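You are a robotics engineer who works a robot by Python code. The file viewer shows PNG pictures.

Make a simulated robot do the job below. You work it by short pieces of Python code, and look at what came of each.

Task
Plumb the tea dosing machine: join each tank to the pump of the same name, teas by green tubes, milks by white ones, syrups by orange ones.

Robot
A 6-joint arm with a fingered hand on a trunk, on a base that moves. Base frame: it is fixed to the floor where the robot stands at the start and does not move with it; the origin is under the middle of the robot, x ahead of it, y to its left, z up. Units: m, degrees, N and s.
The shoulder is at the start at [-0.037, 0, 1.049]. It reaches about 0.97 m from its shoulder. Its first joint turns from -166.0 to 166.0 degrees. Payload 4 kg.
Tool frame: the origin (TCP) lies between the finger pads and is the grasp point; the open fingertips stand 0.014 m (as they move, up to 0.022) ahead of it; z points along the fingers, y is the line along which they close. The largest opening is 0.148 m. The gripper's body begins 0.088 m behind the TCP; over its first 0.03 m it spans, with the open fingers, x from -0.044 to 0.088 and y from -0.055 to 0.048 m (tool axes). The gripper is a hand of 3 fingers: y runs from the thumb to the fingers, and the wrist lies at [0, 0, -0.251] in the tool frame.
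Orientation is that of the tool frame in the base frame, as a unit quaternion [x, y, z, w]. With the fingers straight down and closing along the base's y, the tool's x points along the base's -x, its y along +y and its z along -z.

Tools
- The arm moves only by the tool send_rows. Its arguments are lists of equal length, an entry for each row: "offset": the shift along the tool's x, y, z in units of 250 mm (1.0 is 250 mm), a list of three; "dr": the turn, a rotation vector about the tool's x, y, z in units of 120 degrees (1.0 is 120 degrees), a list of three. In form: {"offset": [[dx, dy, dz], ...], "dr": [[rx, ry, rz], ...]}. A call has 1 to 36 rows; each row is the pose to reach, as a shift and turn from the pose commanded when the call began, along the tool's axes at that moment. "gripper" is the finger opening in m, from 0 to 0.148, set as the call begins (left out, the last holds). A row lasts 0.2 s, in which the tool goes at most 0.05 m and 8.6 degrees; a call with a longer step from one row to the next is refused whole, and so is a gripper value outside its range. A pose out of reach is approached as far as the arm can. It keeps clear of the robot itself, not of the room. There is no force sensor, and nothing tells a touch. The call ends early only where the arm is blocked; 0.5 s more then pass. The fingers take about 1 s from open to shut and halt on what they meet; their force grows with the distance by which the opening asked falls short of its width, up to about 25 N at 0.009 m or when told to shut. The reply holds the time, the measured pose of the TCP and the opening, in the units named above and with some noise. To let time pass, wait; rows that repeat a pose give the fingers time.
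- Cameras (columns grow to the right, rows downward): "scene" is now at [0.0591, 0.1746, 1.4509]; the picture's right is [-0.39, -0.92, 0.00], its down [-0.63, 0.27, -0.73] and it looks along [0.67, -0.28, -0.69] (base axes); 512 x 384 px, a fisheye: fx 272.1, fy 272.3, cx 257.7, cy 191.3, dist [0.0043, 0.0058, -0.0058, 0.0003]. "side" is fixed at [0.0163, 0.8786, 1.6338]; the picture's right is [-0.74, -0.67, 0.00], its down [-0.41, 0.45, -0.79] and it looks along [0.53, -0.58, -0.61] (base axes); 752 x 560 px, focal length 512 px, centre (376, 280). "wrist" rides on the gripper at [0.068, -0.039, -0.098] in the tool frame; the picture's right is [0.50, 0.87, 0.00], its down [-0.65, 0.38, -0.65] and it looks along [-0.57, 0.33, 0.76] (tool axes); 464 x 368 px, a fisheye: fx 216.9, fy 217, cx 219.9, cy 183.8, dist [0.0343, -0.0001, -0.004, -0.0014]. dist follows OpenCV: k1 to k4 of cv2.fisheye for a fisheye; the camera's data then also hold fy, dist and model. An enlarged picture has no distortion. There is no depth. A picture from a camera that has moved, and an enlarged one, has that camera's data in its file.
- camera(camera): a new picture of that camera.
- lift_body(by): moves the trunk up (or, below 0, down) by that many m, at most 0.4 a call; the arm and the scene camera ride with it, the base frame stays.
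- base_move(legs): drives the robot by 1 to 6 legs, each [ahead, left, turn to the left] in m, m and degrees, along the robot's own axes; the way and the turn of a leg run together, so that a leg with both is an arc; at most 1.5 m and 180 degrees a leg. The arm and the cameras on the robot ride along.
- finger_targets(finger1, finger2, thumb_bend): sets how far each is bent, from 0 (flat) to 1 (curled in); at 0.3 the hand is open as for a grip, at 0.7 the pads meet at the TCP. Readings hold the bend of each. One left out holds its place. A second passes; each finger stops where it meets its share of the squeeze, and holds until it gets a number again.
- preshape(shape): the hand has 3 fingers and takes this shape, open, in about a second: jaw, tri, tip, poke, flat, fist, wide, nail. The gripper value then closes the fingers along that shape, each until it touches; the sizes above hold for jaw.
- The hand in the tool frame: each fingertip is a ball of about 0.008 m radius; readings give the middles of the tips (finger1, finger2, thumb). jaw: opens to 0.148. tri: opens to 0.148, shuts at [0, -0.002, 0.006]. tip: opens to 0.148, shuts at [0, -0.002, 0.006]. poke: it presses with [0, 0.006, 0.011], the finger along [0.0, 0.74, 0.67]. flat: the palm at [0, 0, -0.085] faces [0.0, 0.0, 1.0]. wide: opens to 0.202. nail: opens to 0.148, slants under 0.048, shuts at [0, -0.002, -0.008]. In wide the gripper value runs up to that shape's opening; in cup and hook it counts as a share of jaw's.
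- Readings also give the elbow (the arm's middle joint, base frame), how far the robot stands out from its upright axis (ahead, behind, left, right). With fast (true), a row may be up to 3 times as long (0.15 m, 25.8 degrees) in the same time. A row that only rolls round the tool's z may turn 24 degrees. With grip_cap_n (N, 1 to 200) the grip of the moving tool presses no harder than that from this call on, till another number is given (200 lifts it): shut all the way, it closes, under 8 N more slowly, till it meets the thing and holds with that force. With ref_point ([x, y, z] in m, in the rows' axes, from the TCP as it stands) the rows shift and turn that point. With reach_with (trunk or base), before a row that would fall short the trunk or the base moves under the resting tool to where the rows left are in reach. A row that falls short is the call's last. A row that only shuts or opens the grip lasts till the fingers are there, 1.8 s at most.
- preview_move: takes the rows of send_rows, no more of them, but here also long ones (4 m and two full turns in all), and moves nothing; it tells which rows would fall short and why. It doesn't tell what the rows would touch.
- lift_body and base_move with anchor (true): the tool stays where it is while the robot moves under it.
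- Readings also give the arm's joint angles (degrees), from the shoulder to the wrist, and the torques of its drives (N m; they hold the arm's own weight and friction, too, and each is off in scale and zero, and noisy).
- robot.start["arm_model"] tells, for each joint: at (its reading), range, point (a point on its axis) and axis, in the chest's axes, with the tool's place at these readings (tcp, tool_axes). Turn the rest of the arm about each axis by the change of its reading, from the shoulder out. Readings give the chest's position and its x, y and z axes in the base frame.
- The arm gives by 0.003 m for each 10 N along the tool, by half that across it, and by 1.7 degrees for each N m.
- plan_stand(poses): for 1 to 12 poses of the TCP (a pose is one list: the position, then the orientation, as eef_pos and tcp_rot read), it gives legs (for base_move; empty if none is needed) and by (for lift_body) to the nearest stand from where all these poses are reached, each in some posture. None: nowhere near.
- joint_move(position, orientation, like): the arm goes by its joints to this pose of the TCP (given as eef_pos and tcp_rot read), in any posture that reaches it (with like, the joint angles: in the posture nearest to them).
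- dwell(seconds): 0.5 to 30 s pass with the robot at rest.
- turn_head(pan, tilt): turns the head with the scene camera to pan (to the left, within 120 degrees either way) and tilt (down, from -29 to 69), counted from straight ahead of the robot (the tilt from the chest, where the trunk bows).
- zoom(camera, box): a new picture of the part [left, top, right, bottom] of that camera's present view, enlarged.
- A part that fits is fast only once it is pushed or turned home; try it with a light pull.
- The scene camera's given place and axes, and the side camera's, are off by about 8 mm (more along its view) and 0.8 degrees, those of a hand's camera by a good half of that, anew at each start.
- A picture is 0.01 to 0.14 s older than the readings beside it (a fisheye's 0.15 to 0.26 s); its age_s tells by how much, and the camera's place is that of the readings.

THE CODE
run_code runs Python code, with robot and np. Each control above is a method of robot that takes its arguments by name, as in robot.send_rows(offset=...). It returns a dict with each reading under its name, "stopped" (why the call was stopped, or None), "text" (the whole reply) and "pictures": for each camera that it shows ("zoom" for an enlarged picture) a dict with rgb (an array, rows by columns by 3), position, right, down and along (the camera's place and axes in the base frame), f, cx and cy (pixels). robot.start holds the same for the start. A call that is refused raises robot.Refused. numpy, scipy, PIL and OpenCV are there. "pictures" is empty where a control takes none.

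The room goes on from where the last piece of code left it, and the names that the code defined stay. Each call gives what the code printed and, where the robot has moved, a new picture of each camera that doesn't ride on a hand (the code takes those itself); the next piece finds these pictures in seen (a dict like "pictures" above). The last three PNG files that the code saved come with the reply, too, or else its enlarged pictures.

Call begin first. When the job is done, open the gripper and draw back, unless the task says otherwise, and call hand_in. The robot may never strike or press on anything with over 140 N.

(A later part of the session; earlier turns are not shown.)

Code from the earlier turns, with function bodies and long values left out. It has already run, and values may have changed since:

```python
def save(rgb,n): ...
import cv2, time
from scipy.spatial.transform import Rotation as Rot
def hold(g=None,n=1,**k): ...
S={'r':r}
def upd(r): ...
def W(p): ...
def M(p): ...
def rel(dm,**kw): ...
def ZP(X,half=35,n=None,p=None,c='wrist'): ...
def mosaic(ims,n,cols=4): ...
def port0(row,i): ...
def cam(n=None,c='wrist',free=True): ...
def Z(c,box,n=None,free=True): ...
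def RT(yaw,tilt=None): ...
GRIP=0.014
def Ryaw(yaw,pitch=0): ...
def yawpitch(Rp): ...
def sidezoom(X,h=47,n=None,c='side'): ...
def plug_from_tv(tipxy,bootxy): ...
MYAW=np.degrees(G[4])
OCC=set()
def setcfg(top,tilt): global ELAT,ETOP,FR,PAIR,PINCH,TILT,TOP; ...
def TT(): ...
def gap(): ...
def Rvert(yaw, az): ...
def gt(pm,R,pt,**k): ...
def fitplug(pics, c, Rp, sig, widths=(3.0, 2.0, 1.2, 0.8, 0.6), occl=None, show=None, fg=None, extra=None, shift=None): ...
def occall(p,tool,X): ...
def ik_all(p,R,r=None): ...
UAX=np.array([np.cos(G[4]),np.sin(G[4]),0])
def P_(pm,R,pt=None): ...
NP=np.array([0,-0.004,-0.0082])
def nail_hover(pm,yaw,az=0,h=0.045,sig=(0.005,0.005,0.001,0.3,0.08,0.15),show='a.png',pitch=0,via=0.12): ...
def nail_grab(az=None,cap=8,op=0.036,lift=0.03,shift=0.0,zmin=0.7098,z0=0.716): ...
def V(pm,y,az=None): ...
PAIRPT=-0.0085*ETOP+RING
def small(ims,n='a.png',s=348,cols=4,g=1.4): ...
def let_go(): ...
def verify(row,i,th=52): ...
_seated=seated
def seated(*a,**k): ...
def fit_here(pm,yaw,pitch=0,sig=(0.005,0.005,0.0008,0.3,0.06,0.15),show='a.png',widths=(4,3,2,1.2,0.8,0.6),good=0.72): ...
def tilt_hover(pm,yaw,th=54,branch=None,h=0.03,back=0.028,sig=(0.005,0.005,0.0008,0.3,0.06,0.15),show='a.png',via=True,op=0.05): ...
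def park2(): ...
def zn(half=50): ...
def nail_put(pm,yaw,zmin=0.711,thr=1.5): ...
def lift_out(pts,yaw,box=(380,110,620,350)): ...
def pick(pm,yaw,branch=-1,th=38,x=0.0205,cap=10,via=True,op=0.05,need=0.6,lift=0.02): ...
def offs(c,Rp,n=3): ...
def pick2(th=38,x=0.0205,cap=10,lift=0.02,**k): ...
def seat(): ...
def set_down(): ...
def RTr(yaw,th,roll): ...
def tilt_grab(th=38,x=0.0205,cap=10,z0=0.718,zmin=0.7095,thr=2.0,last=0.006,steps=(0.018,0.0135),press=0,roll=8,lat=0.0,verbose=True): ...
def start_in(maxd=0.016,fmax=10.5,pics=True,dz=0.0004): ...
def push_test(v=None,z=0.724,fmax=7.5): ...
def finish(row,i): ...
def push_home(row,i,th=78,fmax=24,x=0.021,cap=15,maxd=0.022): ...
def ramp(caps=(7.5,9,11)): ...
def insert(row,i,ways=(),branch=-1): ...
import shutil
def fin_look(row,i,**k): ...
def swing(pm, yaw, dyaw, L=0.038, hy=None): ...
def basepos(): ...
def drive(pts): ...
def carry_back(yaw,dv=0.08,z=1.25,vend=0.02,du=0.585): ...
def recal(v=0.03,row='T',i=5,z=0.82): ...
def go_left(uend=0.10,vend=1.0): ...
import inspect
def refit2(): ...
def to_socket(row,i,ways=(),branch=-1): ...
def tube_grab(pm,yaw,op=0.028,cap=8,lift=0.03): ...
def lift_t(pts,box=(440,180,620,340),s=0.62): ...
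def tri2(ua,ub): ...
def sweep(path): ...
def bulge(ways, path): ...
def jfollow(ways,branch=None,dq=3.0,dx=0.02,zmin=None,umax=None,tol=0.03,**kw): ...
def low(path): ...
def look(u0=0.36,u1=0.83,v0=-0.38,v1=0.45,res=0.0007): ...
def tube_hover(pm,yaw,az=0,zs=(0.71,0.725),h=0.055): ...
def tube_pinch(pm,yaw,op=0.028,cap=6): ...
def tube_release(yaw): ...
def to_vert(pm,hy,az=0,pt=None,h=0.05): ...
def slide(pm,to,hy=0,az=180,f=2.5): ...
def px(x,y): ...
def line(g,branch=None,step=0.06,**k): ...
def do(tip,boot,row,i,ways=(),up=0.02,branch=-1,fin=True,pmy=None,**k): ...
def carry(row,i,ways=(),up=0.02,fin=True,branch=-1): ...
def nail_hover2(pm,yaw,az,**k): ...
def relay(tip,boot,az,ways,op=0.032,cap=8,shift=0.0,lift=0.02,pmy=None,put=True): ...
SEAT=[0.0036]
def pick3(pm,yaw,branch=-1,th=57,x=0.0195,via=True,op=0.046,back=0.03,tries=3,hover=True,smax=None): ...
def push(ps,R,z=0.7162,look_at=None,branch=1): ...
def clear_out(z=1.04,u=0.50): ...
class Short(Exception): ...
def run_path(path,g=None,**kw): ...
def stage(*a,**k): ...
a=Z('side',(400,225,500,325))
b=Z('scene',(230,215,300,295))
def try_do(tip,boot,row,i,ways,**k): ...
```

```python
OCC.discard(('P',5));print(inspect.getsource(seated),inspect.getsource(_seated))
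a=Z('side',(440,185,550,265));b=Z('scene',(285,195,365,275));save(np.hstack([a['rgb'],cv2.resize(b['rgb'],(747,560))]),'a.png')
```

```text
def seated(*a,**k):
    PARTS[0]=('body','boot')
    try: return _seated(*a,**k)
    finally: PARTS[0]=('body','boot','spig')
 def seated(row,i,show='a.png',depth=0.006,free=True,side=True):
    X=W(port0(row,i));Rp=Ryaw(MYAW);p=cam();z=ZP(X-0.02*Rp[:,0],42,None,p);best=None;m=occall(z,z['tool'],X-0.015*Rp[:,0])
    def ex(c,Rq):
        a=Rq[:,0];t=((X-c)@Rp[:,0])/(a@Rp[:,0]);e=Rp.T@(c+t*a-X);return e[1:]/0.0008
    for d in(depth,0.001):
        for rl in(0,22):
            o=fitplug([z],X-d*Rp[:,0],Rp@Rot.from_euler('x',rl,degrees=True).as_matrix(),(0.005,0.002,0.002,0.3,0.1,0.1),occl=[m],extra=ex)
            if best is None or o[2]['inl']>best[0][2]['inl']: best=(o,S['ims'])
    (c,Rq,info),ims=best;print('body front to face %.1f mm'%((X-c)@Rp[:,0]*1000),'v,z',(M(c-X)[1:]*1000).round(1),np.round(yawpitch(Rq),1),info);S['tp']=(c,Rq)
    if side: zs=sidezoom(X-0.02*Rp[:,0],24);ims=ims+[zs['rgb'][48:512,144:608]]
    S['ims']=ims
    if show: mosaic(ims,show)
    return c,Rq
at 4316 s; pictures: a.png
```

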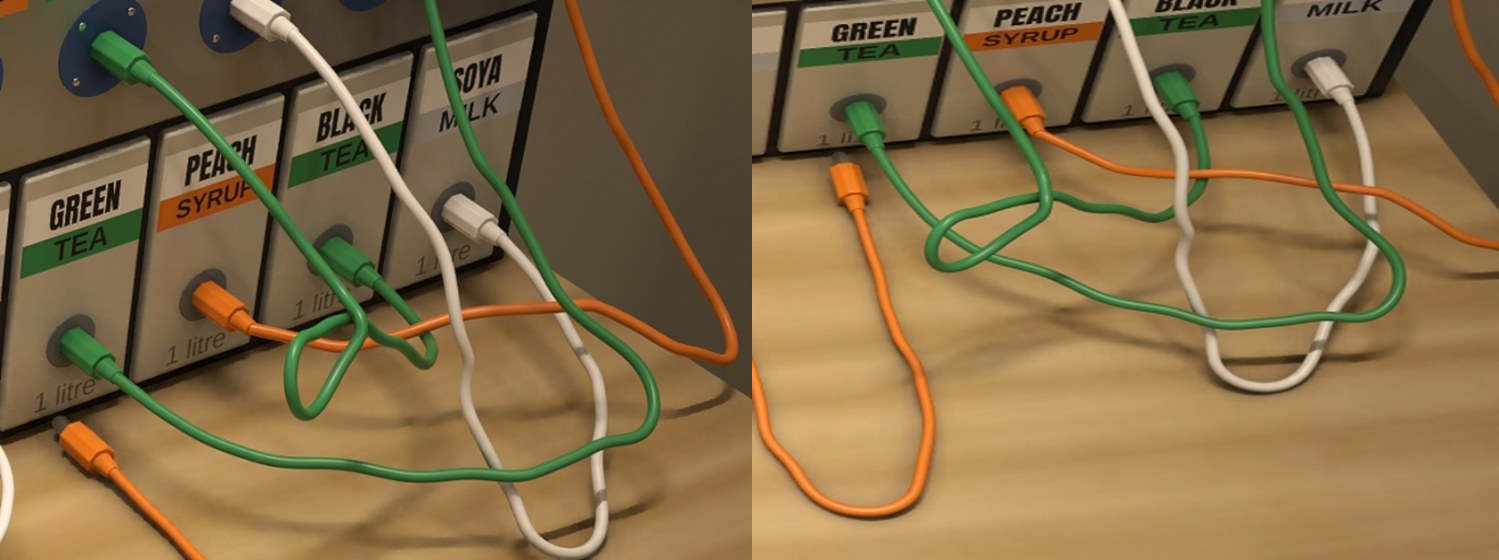

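```python
print(tri2((305,417),(942,268)),tri2((362,325),(1047,205)))
def _seated(row,i,show='a.png',depth=0.006,free=True,side=True):
    X=W(port0(row,i));Rp=Ryaw(MYAW);p=cam();z=ZP(X-0.02*Rp[:,0],42,None,p);best=None;m=occall(z,z['tool'],X-0.015*Rp[:,0])
    def ex(c,Rq):
        a=Rq[:,0];t=((X-c)@Rp[:,0])/(a@Rp[:,0]);e=Rp.T@(c+t*a-X);return e[1:]/0.0008
    for d in(depth,0.001):
        for rl in(0,22):
            o=fitplug([z],X-d*Rp[:,0],Rp@Rot.from_euler('x',rl,degrees=True).as_matrix(),(0.005,0.002,0.002,0.3,0.1,0.1),occl=[m],extra=ex)
            if best is None or o[2]['inl']>best[0][2]['inl']: best=(o,S['ims'])
    (c,Rq,info),ims=best;print('body front to face %.1f mm'%((X-c)@Rp[:,0]*1000),'v,z',(M(c-X)[1:]*1000).round(1),np.round(yawpitch(Rq),1),info);S['tp']=(c,Rq);S['sinl']=info['inl']
    if side: zs=sidezoom(X-0.02*Rp[:,0],24);ims=ims+[zs['rgb'][48:512,144:608]]
    S['ims']=ims
    if show: mosaic(ims,show)
    return c,Rq
def finish(row,i):
    let_go();c,Rq=seated(row,i,None,depth=0.005,side=False);ims=list(S['ims'])
    d=(W(port0(row,i))-c)@W(UAX)
    if not -0.002<d<0.010 or S['sinl']<70: print('not seated?');small(ims);return False
    ims+=push_home(row,i);c,Rq=verify(row,i);ims+=S['ims'];small(ims);d=(W(port0(row,i))-c)@W(UAX);ok=d<0.0012 and S['sinl']>70
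    if ok: OCC.add((row,i))
    return ok
def lead():
    ct,Rt=S['h'];return float((TT()[TOP]-TT()[PAIR].mean(0))@Rt[:,0])
def pick3(pm,yaw,branch=-1,th=58,x=0.0205,via=True,op=0.046,back=0.03,tries=4,hover=True,smax=None,lmax=0.0050):
    if hover: tilt_hover(pm,yaw,th=th,branch=branch,via=via,show=None,op=op,back=back)
    for k in range(tries):
        if S['info']['inl']<0.55*S['info']['n'] or S['info']['inl']<55: small(S['ims'],s=464,g=1);print('poor fit');return False
        ok=pick2(th=th,x=x,cap=5.5,lift=0.013,roll=2,steps=(0.018,),last=0.0,verbose=False);sm=(smax or SEAT[0])+0.0004*k
        if ok and seat()<sm+0.0003:
            ok=ramp();S['pims']+=S['ims'];print('lead',round(lead()*1000,1))
            if ok and seat()<sm+0.0003 and lead()<lmax+0.0005*k: small(S['pims'],g=1);return True
        if k<tries-1:
            if gap()>20: pm,yaw=set_down()
            else:
                c,Rp=S['tp'];pm=M(c-GRIP*Rp[:,0]);yaw=yawpitch(Rp)[0];rel((0,0,0.014),step=0.007);upd(hold(0.044,n=3))
            fit_here(pm,yaw,show=None)
    small(S['pims'],g=1);return False
```

```text
(array([ 0.632, -0.046,  0.817]), array([0.0011, 0.0011])) (array([ 0.655, -0.096,  0.832]), array([0.0005, 0.0005]))
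at 4316 s; pictures: none, as the robot has not moved
```

```python
tube_hover((0.568,-0.038,0.712),98,az=0,zs=(0.709,0.72))
```

```text
at 4327 s; pictures: scene, side, a.png
```

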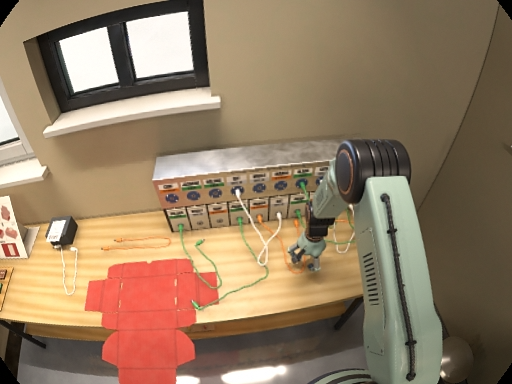

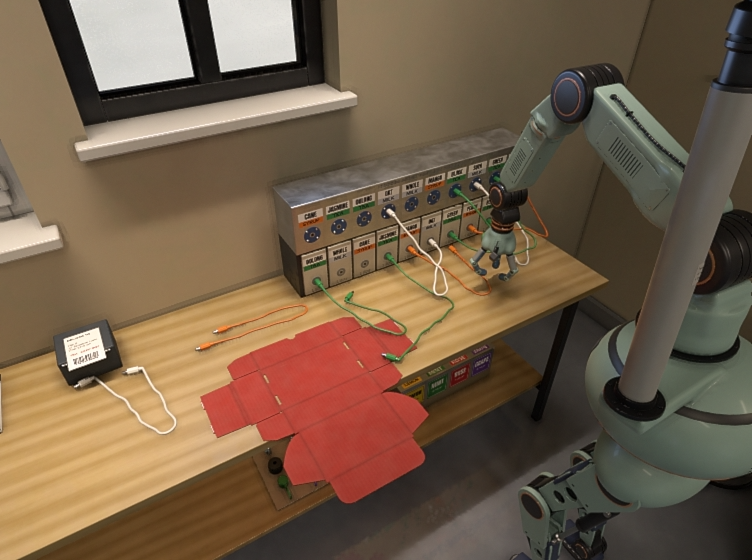

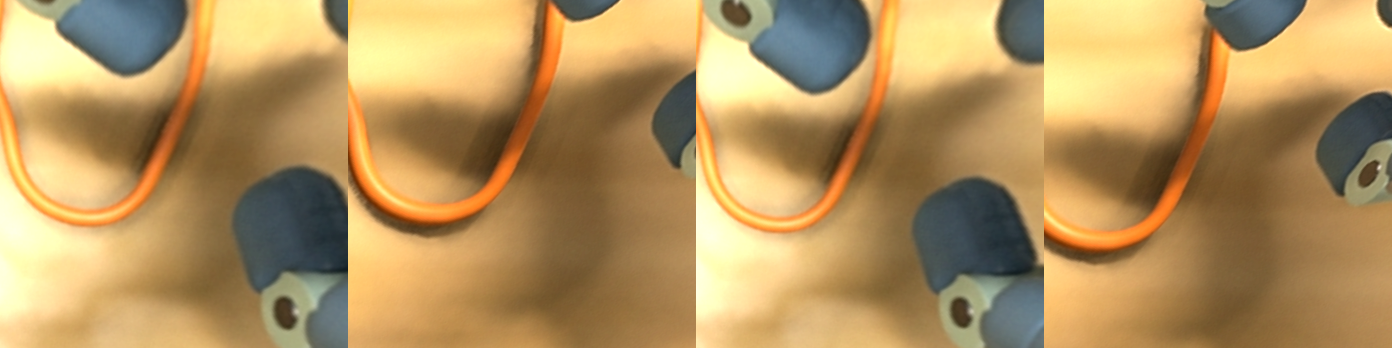

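```python
w=tube_grab((0.573,-0.034,0.712),98,cap=6,lift=0.015)
lift_t([(0.52,0.0,0.745,98),(0.505,0.03,0.81,98),(0.535,0.035,0.895,90)],box=(410,190,570,320))
```

```text
[(0.7128, 1.3), (0.712, 2.7)] width 0.0032 0.002 [[-6.1, -8.8, -6.7], [-4.8, 7.9, -7.8], [11.6, 0.5, -8.0]]
0.0022 0.002 0.0017
at 4348 s; pictures: scene, side, a.png
```

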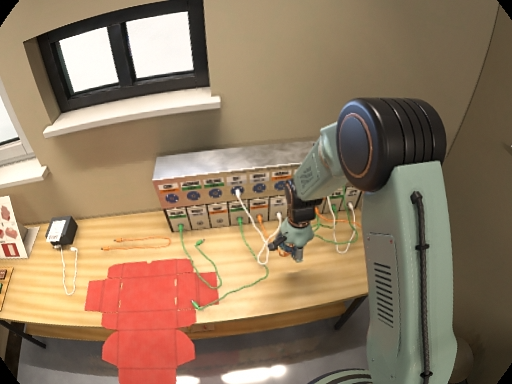

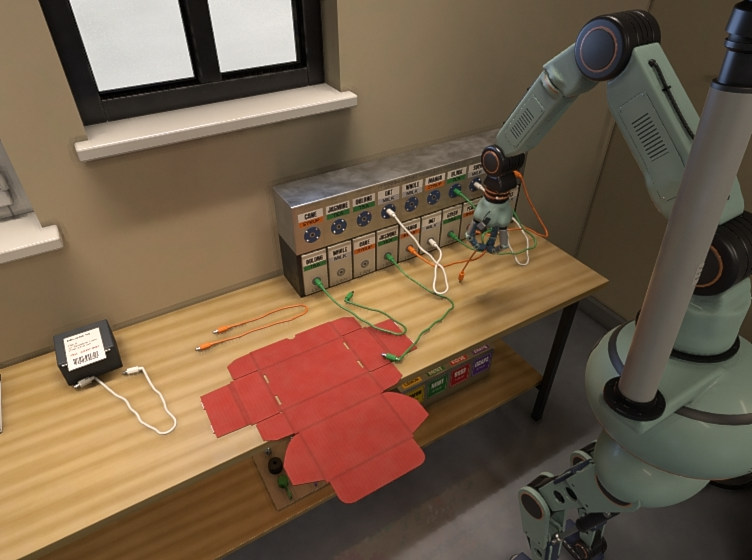

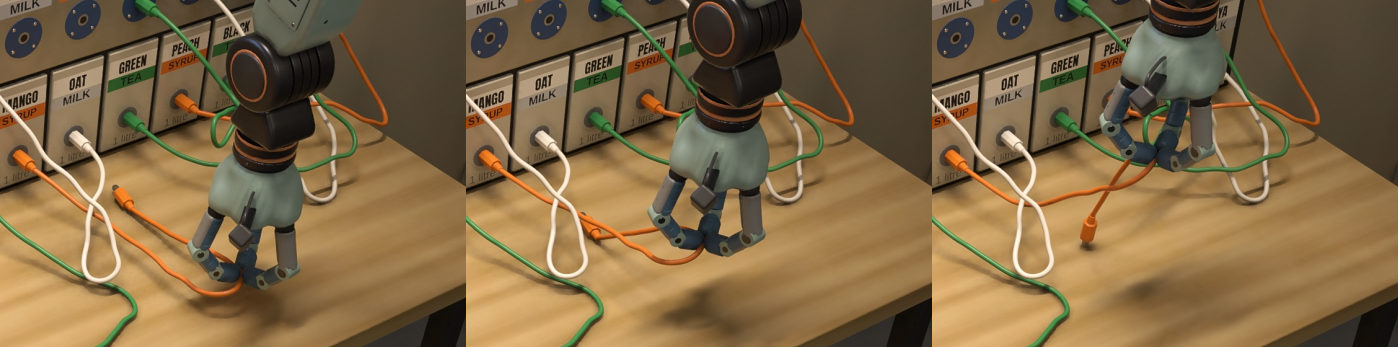

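```python
lift_t([(0.54,0.0,0.905,50),(0.55,-0.04,0.90,10),(0.545,-0.03,0.86,5),(0.54,-0.005,0.80,5),(0.535,0.015,0.755,5),(0.535,0.02,0.718,5)],box=(420,200,580,330));shutil.copy('a.png','b.png')
tube_release(5);upd(hold(0.046,n=1));look()
```

```text
0.0016 0.0016 0.0016 0.0016 0.0017 0.0017
at 4378 s; pictures: scene, side, b.png, a.png
```

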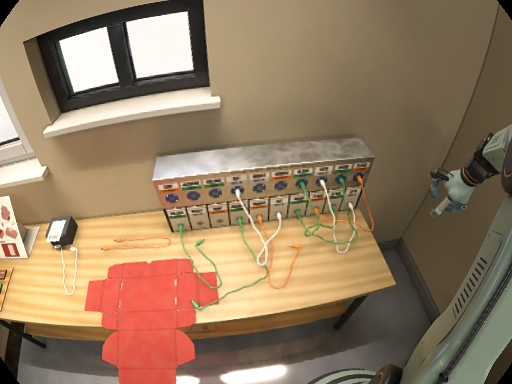

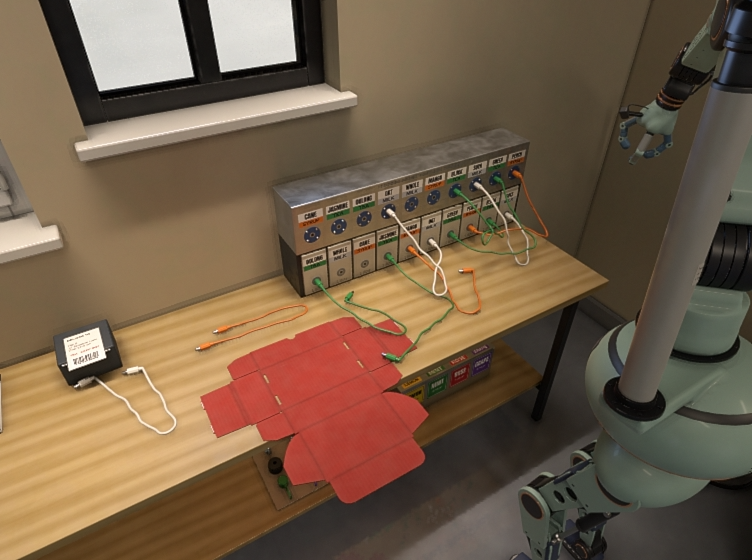

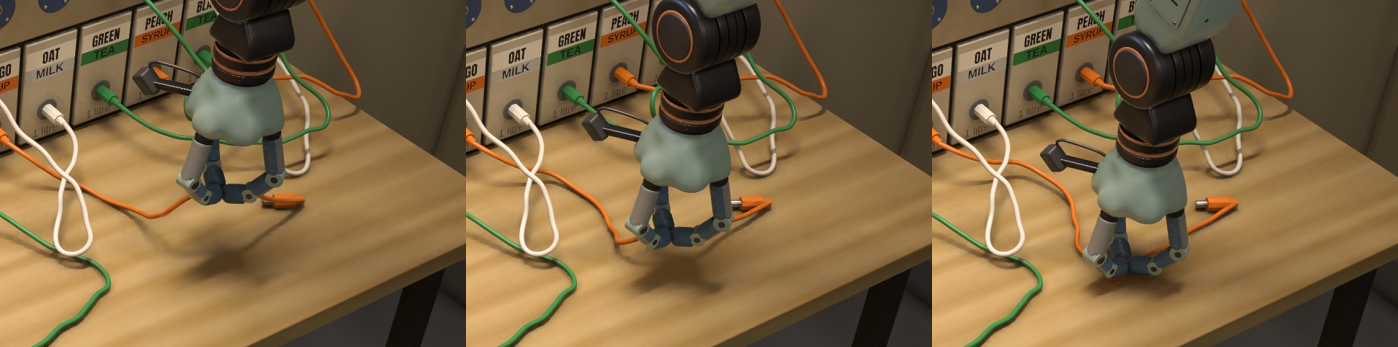

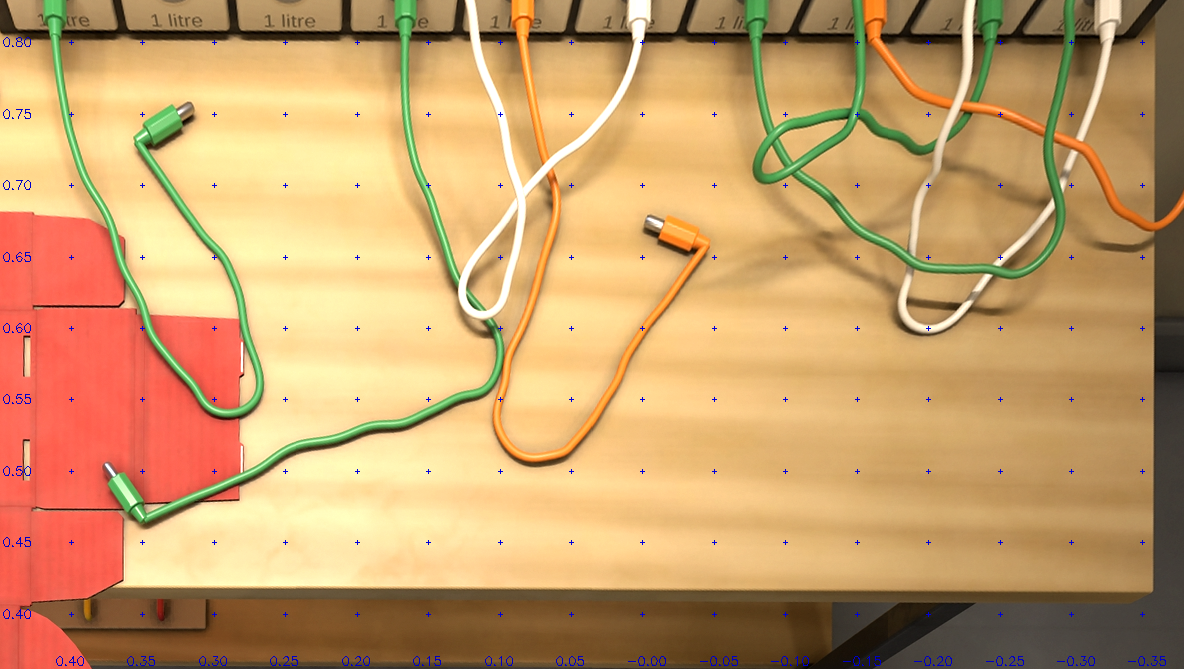

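```python
push([(0.622,0.018),(0.575,-0.02),(0.535,-0.06),(0.495,-0.08)],Rvert(-30,180),look_at=(0.53,-0.11))
```

```text
at 4409 s; pictures: scene, side, a.png
```

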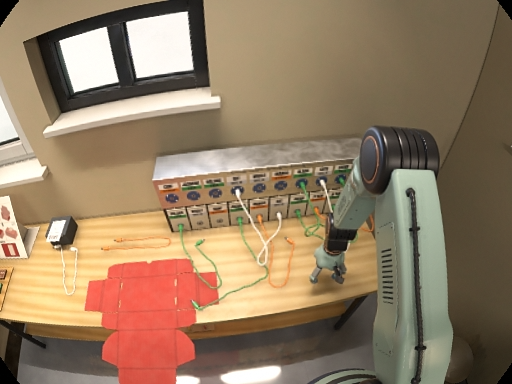

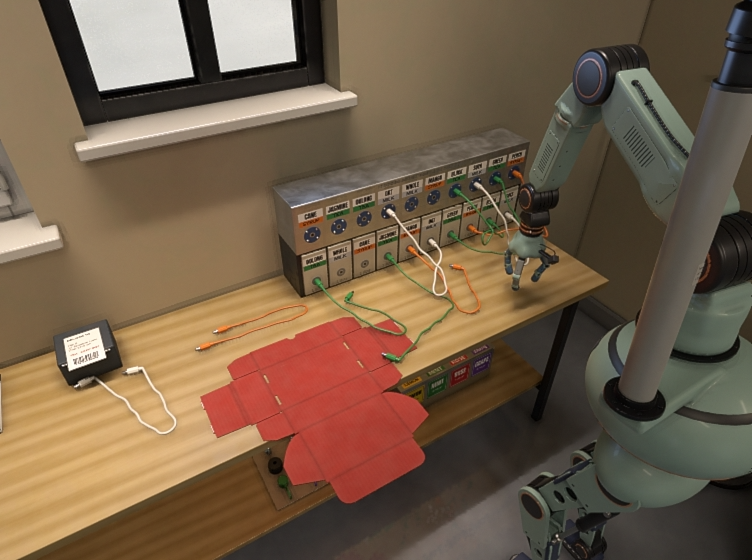

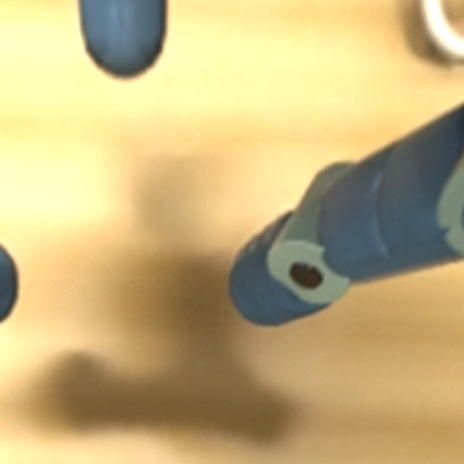

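```python
look(0.42,0.83,-0.22,0.25,0.0005)
```

```text
at 4417 s; pictures: scene, side, a.png
```

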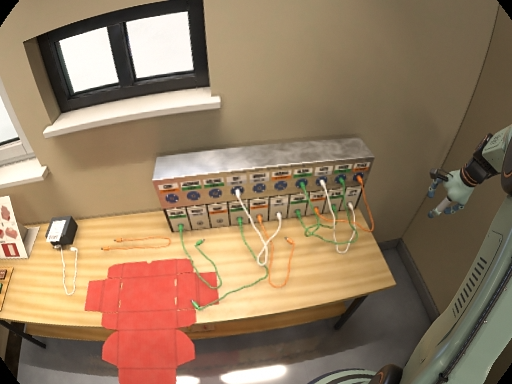

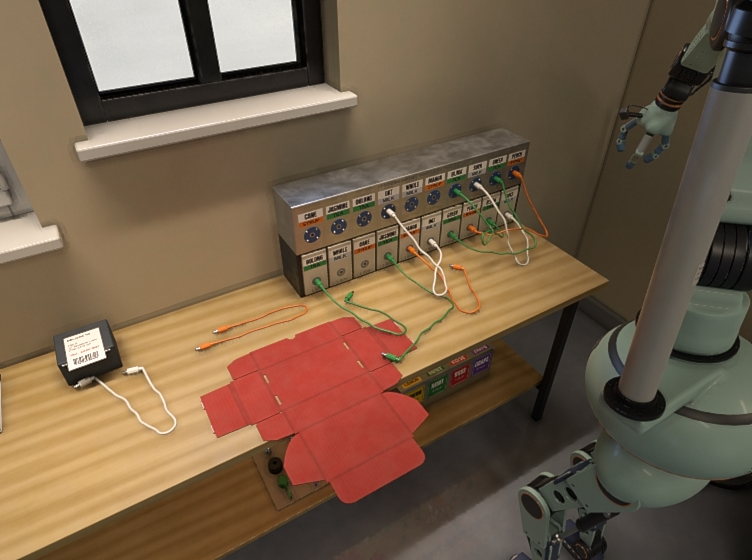

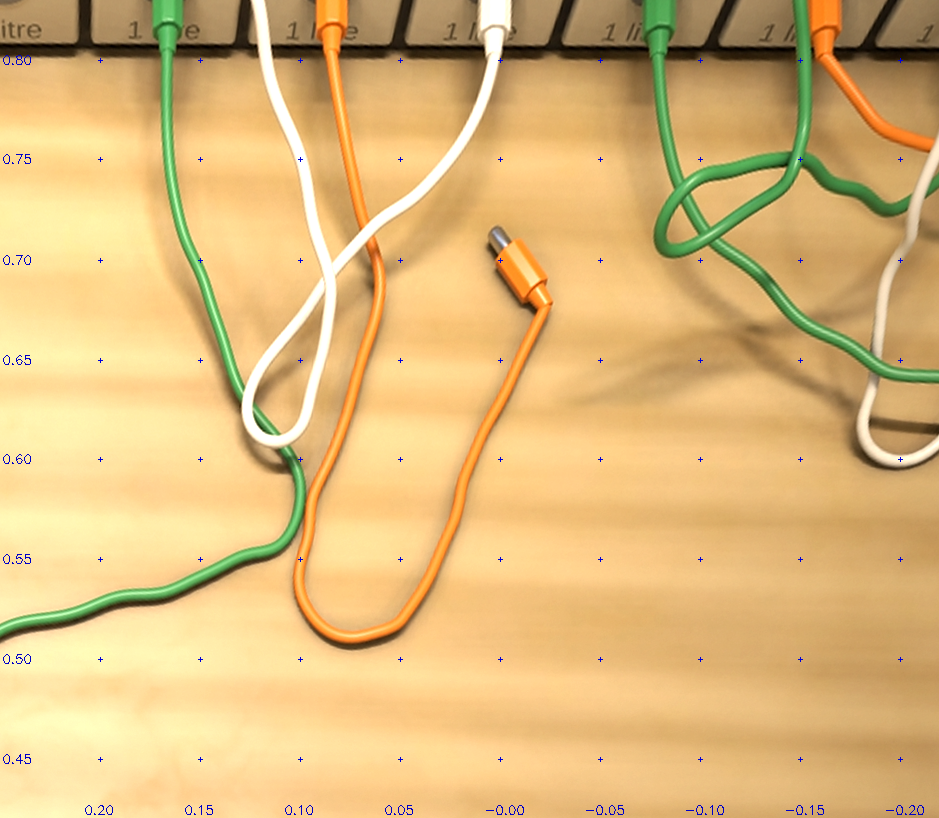

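```python
tube_hover((0.603,0.012,0.712),-23,az=180,zs=(0.709,0.72));shutil.copy('a.png','c.png')
w=tube_grab((0.603,0.012,0.712),-23,cap=6,lift=0.015)
if w>0.001: lift_t([(0.55,0.01,0.75,-30),(0.495,-0.06,0.79,-65),(0.485,-0.165,0.81,-92)],box=(440,215,610,345))
```

```text
[(0.7128, 1.5), (0.712, 2.2)] width 0.0021 0.0019 [[-3.0, -6.1, -7.3], [-5.5, 9.7, -6.3], [10.1, -0.5, -6.2]]
0.0018 0.0018 0.0017
at 4453 s; pictures: scene, side, c.png, a.png
```

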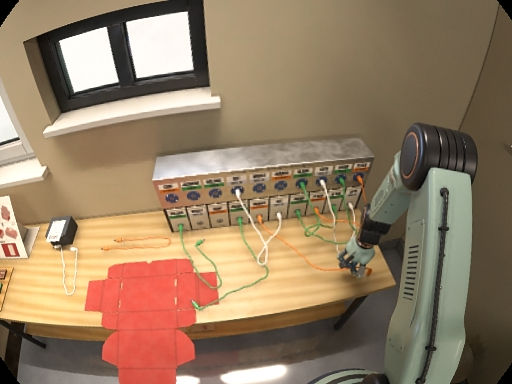

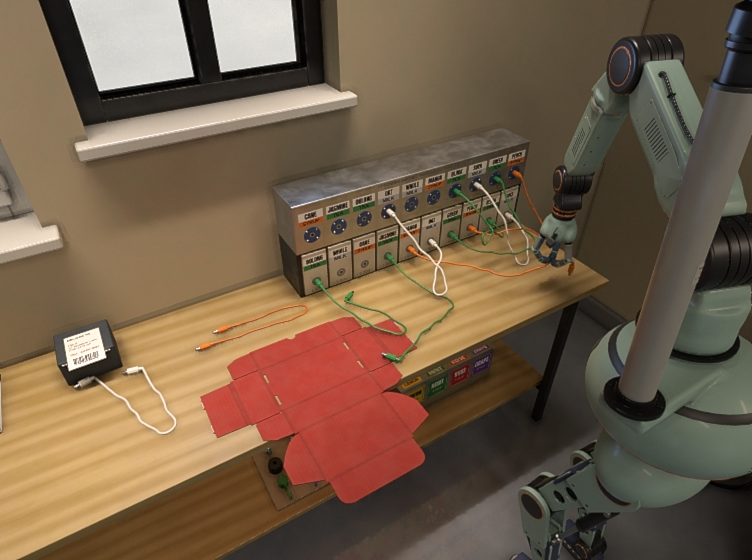

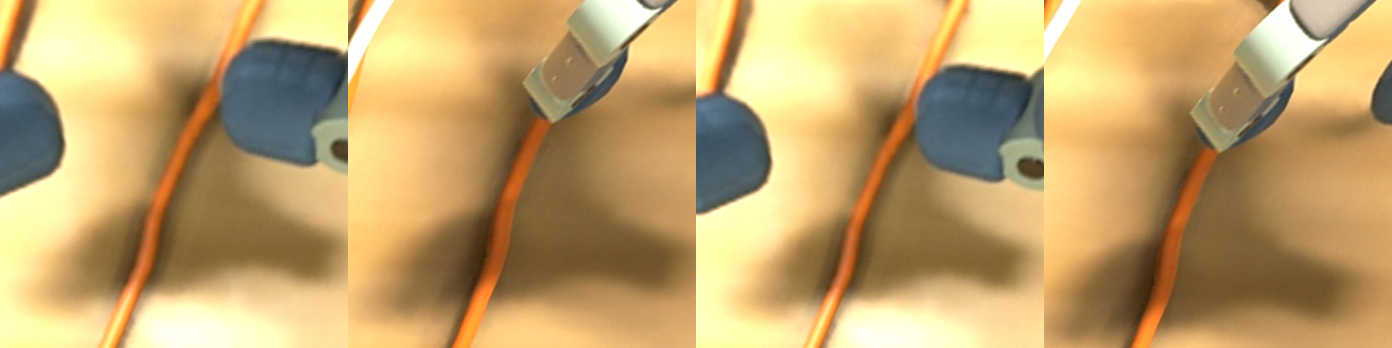

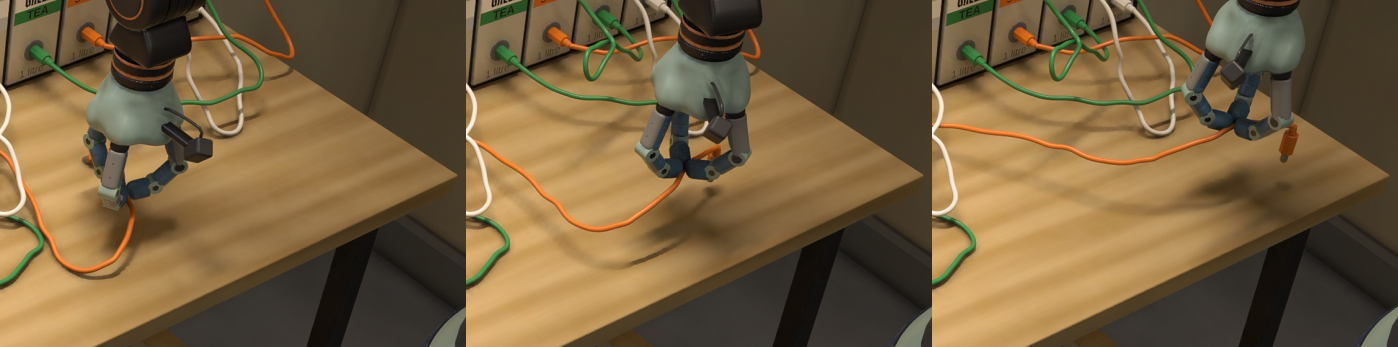

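```python
lift_t([(0.495,-0.17,0.765,-92),(0.493,-0.15,0.745,-92),(0.49,-0.125,0.728,-92),(0.49,-0.115,0.716,-92)],box=(450,225,610,345));shutil.copy('a.png','b.png')
tube_release(-92);upd(hold(0.046,n=1));look(0.40,0.83,-0.36,0.22,0.0005)
```

```text
0.0016 0.0016 0.0016 0.0015
at 4473 s; pictures: scene, side, b.png, a.png
```

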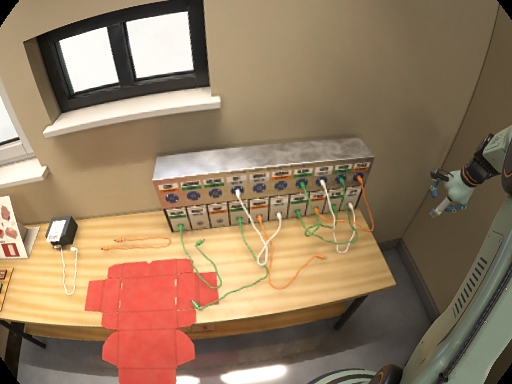

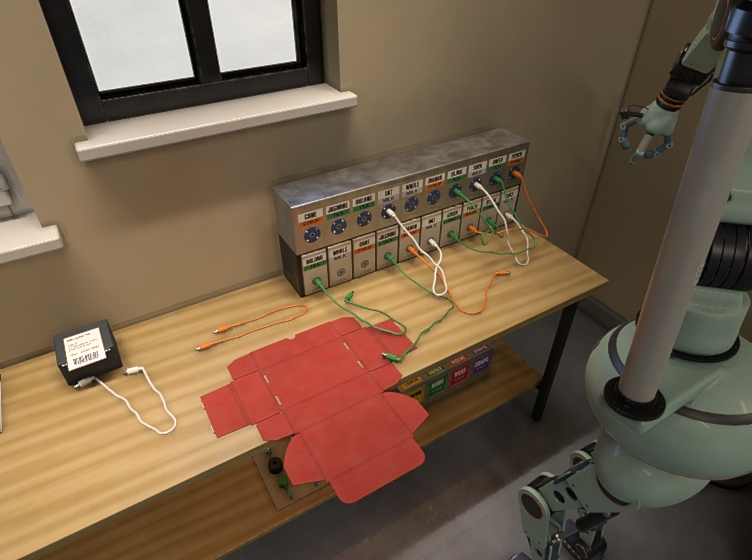

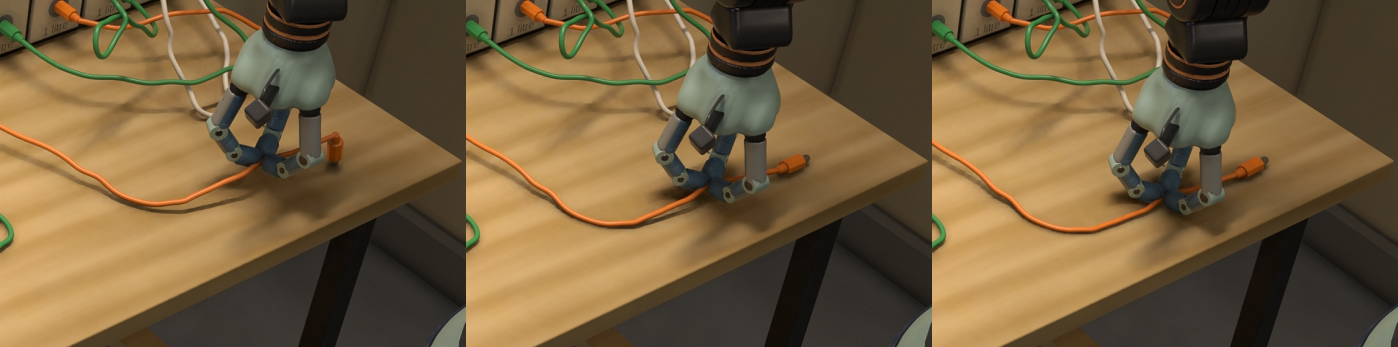

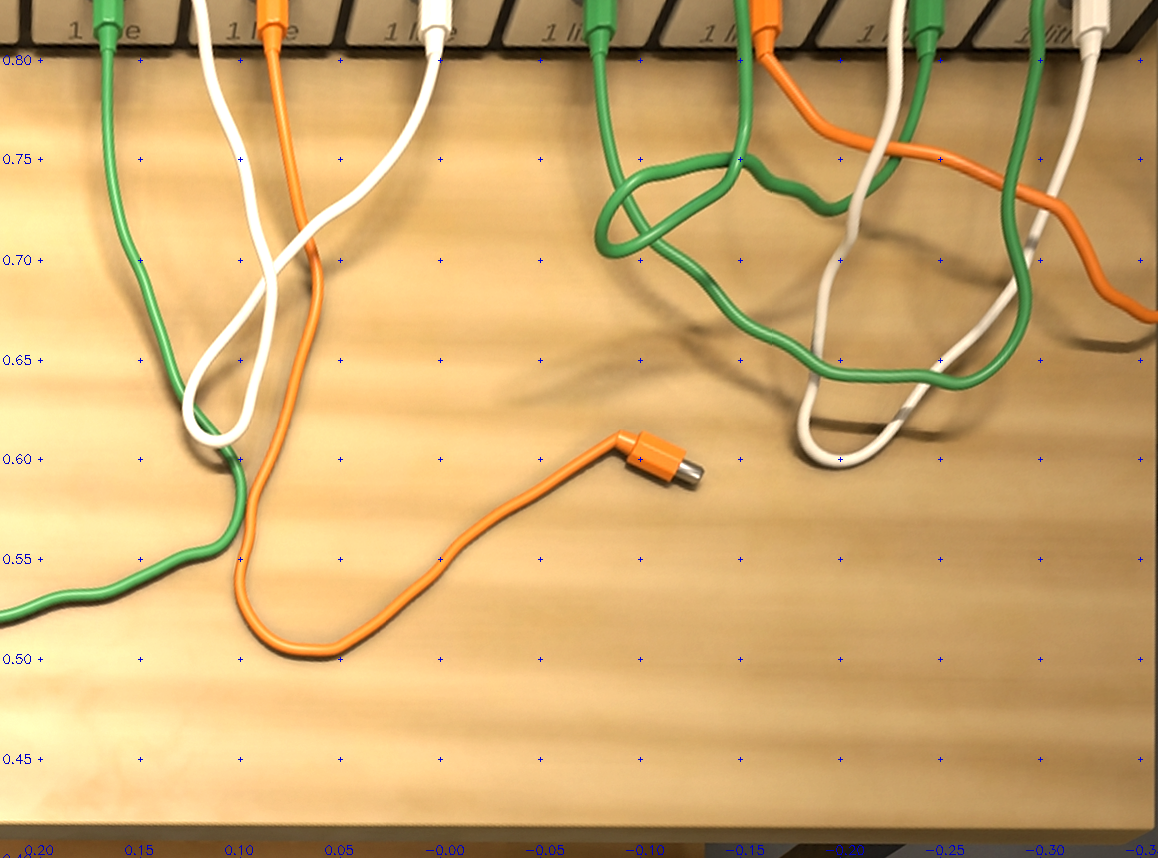

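```python
for y,q in((-117,(0.601,-0.108,0.72)),(-80,(0.485,-0.23,0.75))): print([np.round(s_).tolist() for s_ in ik_all(*V(q,y,240))])
print(relay((703,478),(618,437),240,[(0.55,-0.13,0.745,-100),(0.475,-0.235,0.755,-90),(0.51,-0.185,0.745,-80)],op=0.03))
```

```text
[[12.0, 66.0, 0.0, 82.0, 2.0, 28.0, -47.0]]
[[29.0, 57.0, 0.0, 100.0, 7.0, 19.0, -106.0]]
plug [ 0.6014 -0.1069  0.7123] [-113.9   -1.6] {'x': [-0.7, -1.4, 0.4, -12.2, 1.4, 2.0], 'inl': 168, 'n': 180, 'mad': 0.066}
[(0.7243, -0.5), (0.7203, 3.9)] width 0.0177 0.0 [[-3.7, -5.7, -6.5], [-4.4, 6.7, -6.5], [8.1, 0.3, -6.5]]
not held
False
at 4491 s; pictures: scene, side, a.png
```

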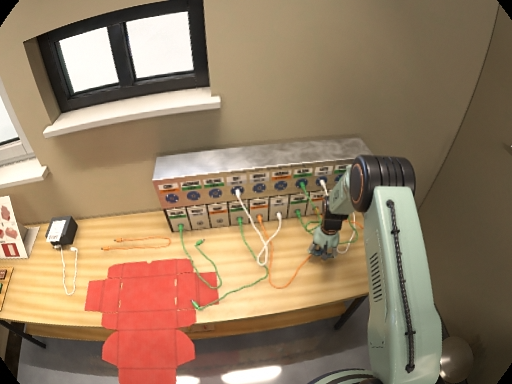

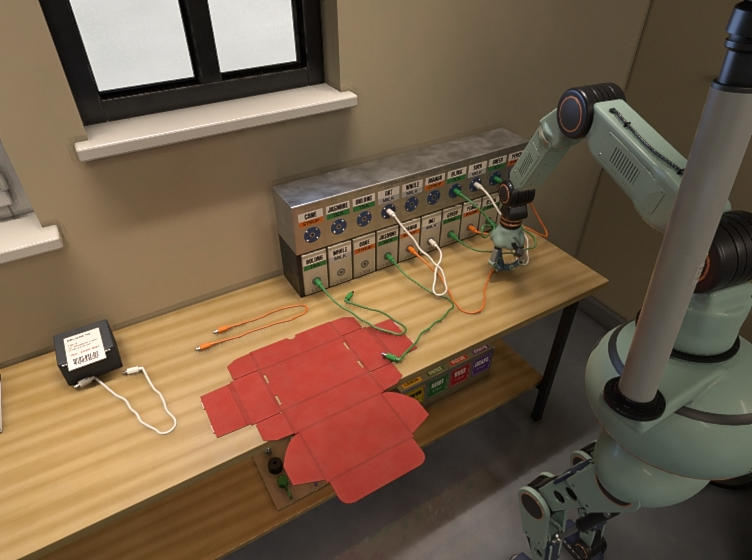

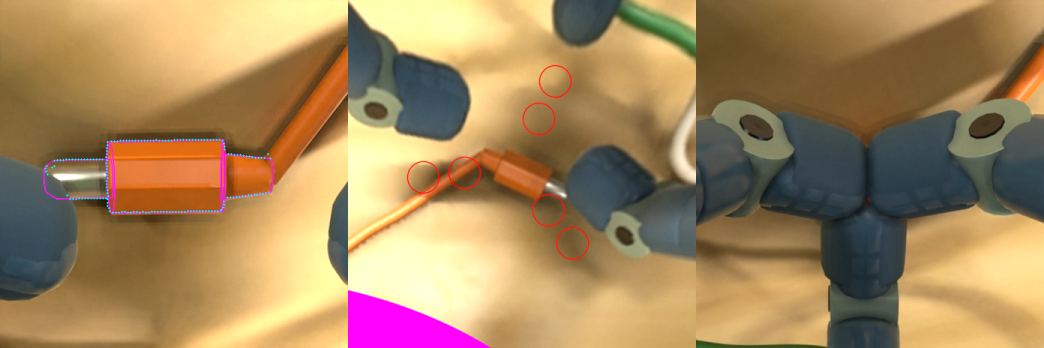

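```python
S['az']=240;gt((0.575,-0.115,0.755),Rvert(-114,240),NP,step=0.01);gt((0.575,-0.115,0.755),Rvert(-114,300),NP,astep=6);upd(hold(0.04,n=2))
c,Rp=S['tp'];pm=M(c-GRIP*Rp[:,0]);nail_hover(pm,yawpitch(Rp)[0],az=300,via=0,h=0.04)
```

```text
plug [ 0.6099 -0.1102  0.7127] [-97.7   4.3] {'x': [-0.4, 8.5, 0.1, 21.8, -1.2, 16.8], 'inl': 37, 'n': 163, 'mad': 0.147}
at 4498 s; pictures: scene, side, a.png
```

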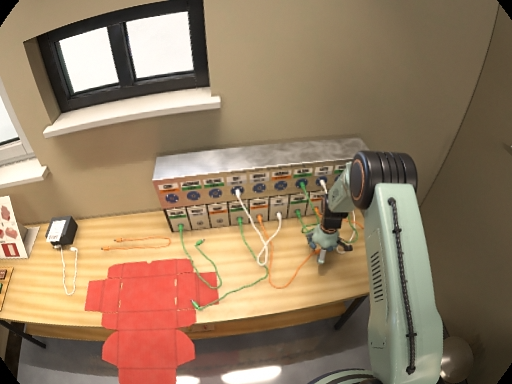

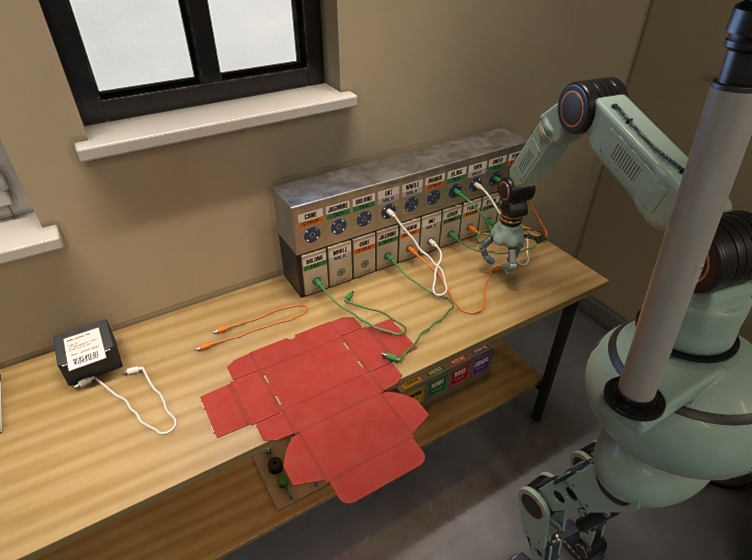

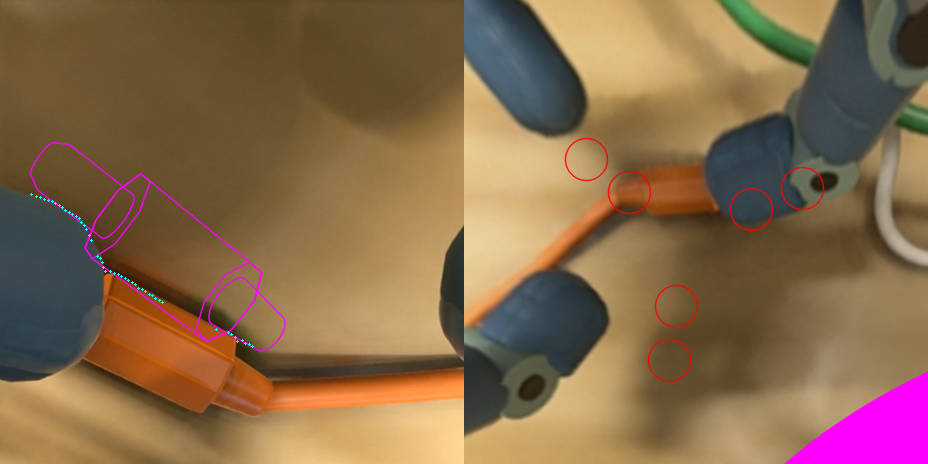

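```python
nail_hover((0.625,-0.103,0.712),-88,az=300,via=0,h=0.04,show=None);ims=list(S['ims'])
if S['info']['inl']>90:
    w=nail_grab(op=0.03,lift=0.015);ims+=S['ims']
    if w>0.008:
        jfollow([V(q[:3],q[3]) for q in [(0.56,-0.115,0.74,-90),(0.475,-0.235,0.755,-92),(0.51,-0.185,0.745,-84)]],1,dq=2,dx=0.012);print(S['r']['width']);save(nail_put((0.51,-0.185),-84),'a.png')
small(ims,'b.png',g=1.1)
```

```text
plug [ 0.6249 -0.1045  0.7139] [-87.7   5.4] {'x': [-0.6, -0.2, 1.7, 34.8, -5.1, 1.9], 'inl': 147, 'n': 160, 'mad': 0.092}
[(0.7121, 1.5), (0.7113, 1.8)] width 0.015 0.0091 [[-7.6, -7.0, -9.7], [-5.3, 9.5, -9.5], [13.4, -0.2, -6.9]]
0.0087
put at 0.7115000000000004
at 4536 s; pictures: scene, side, a.png, b.png
```

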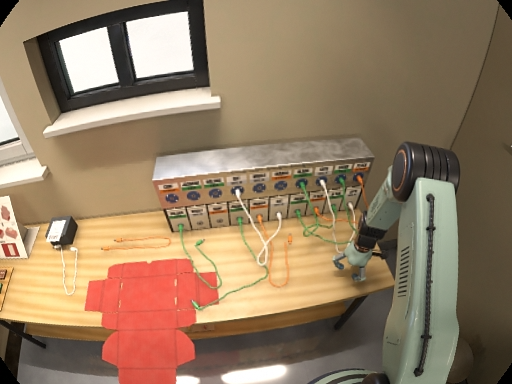

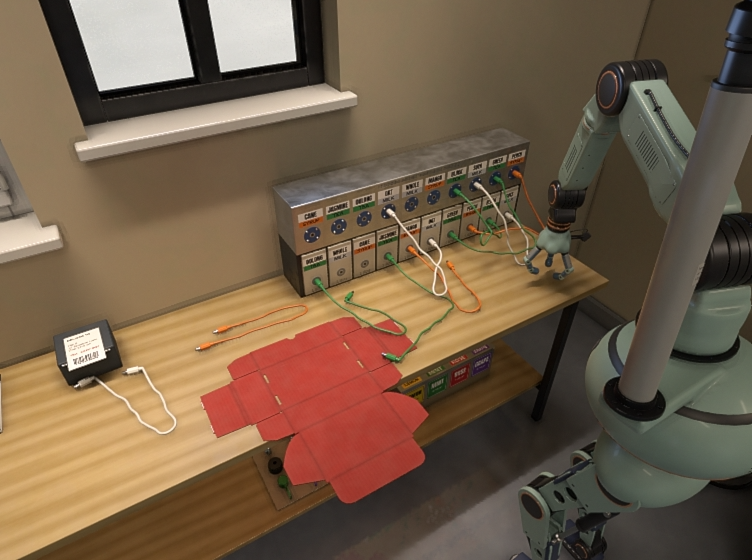

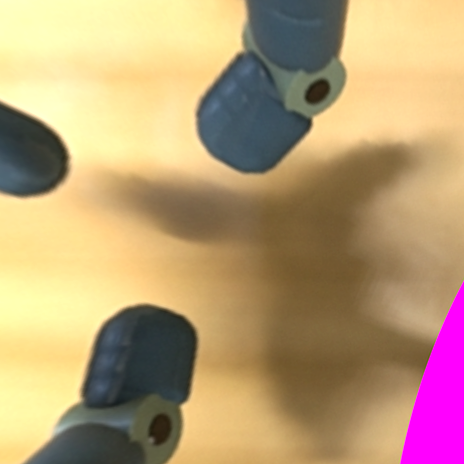

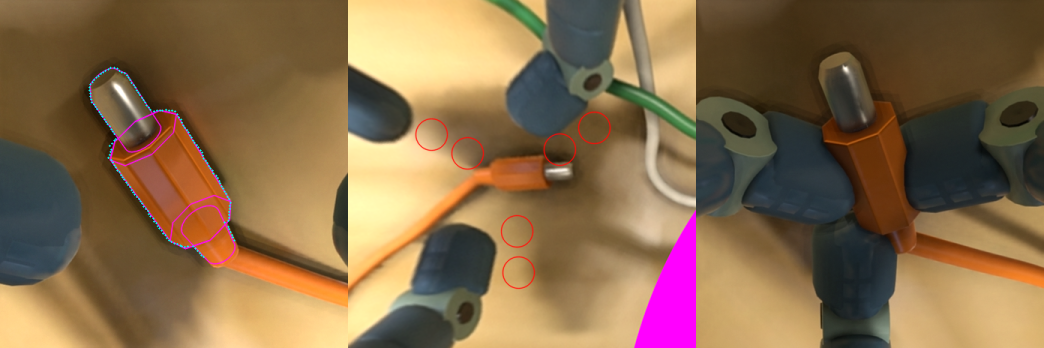

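```python
look(0.42,0.83,-0.22,0.25,0.0005)
```

```text
at 4548 s; pictures: scene, side, a.png
```

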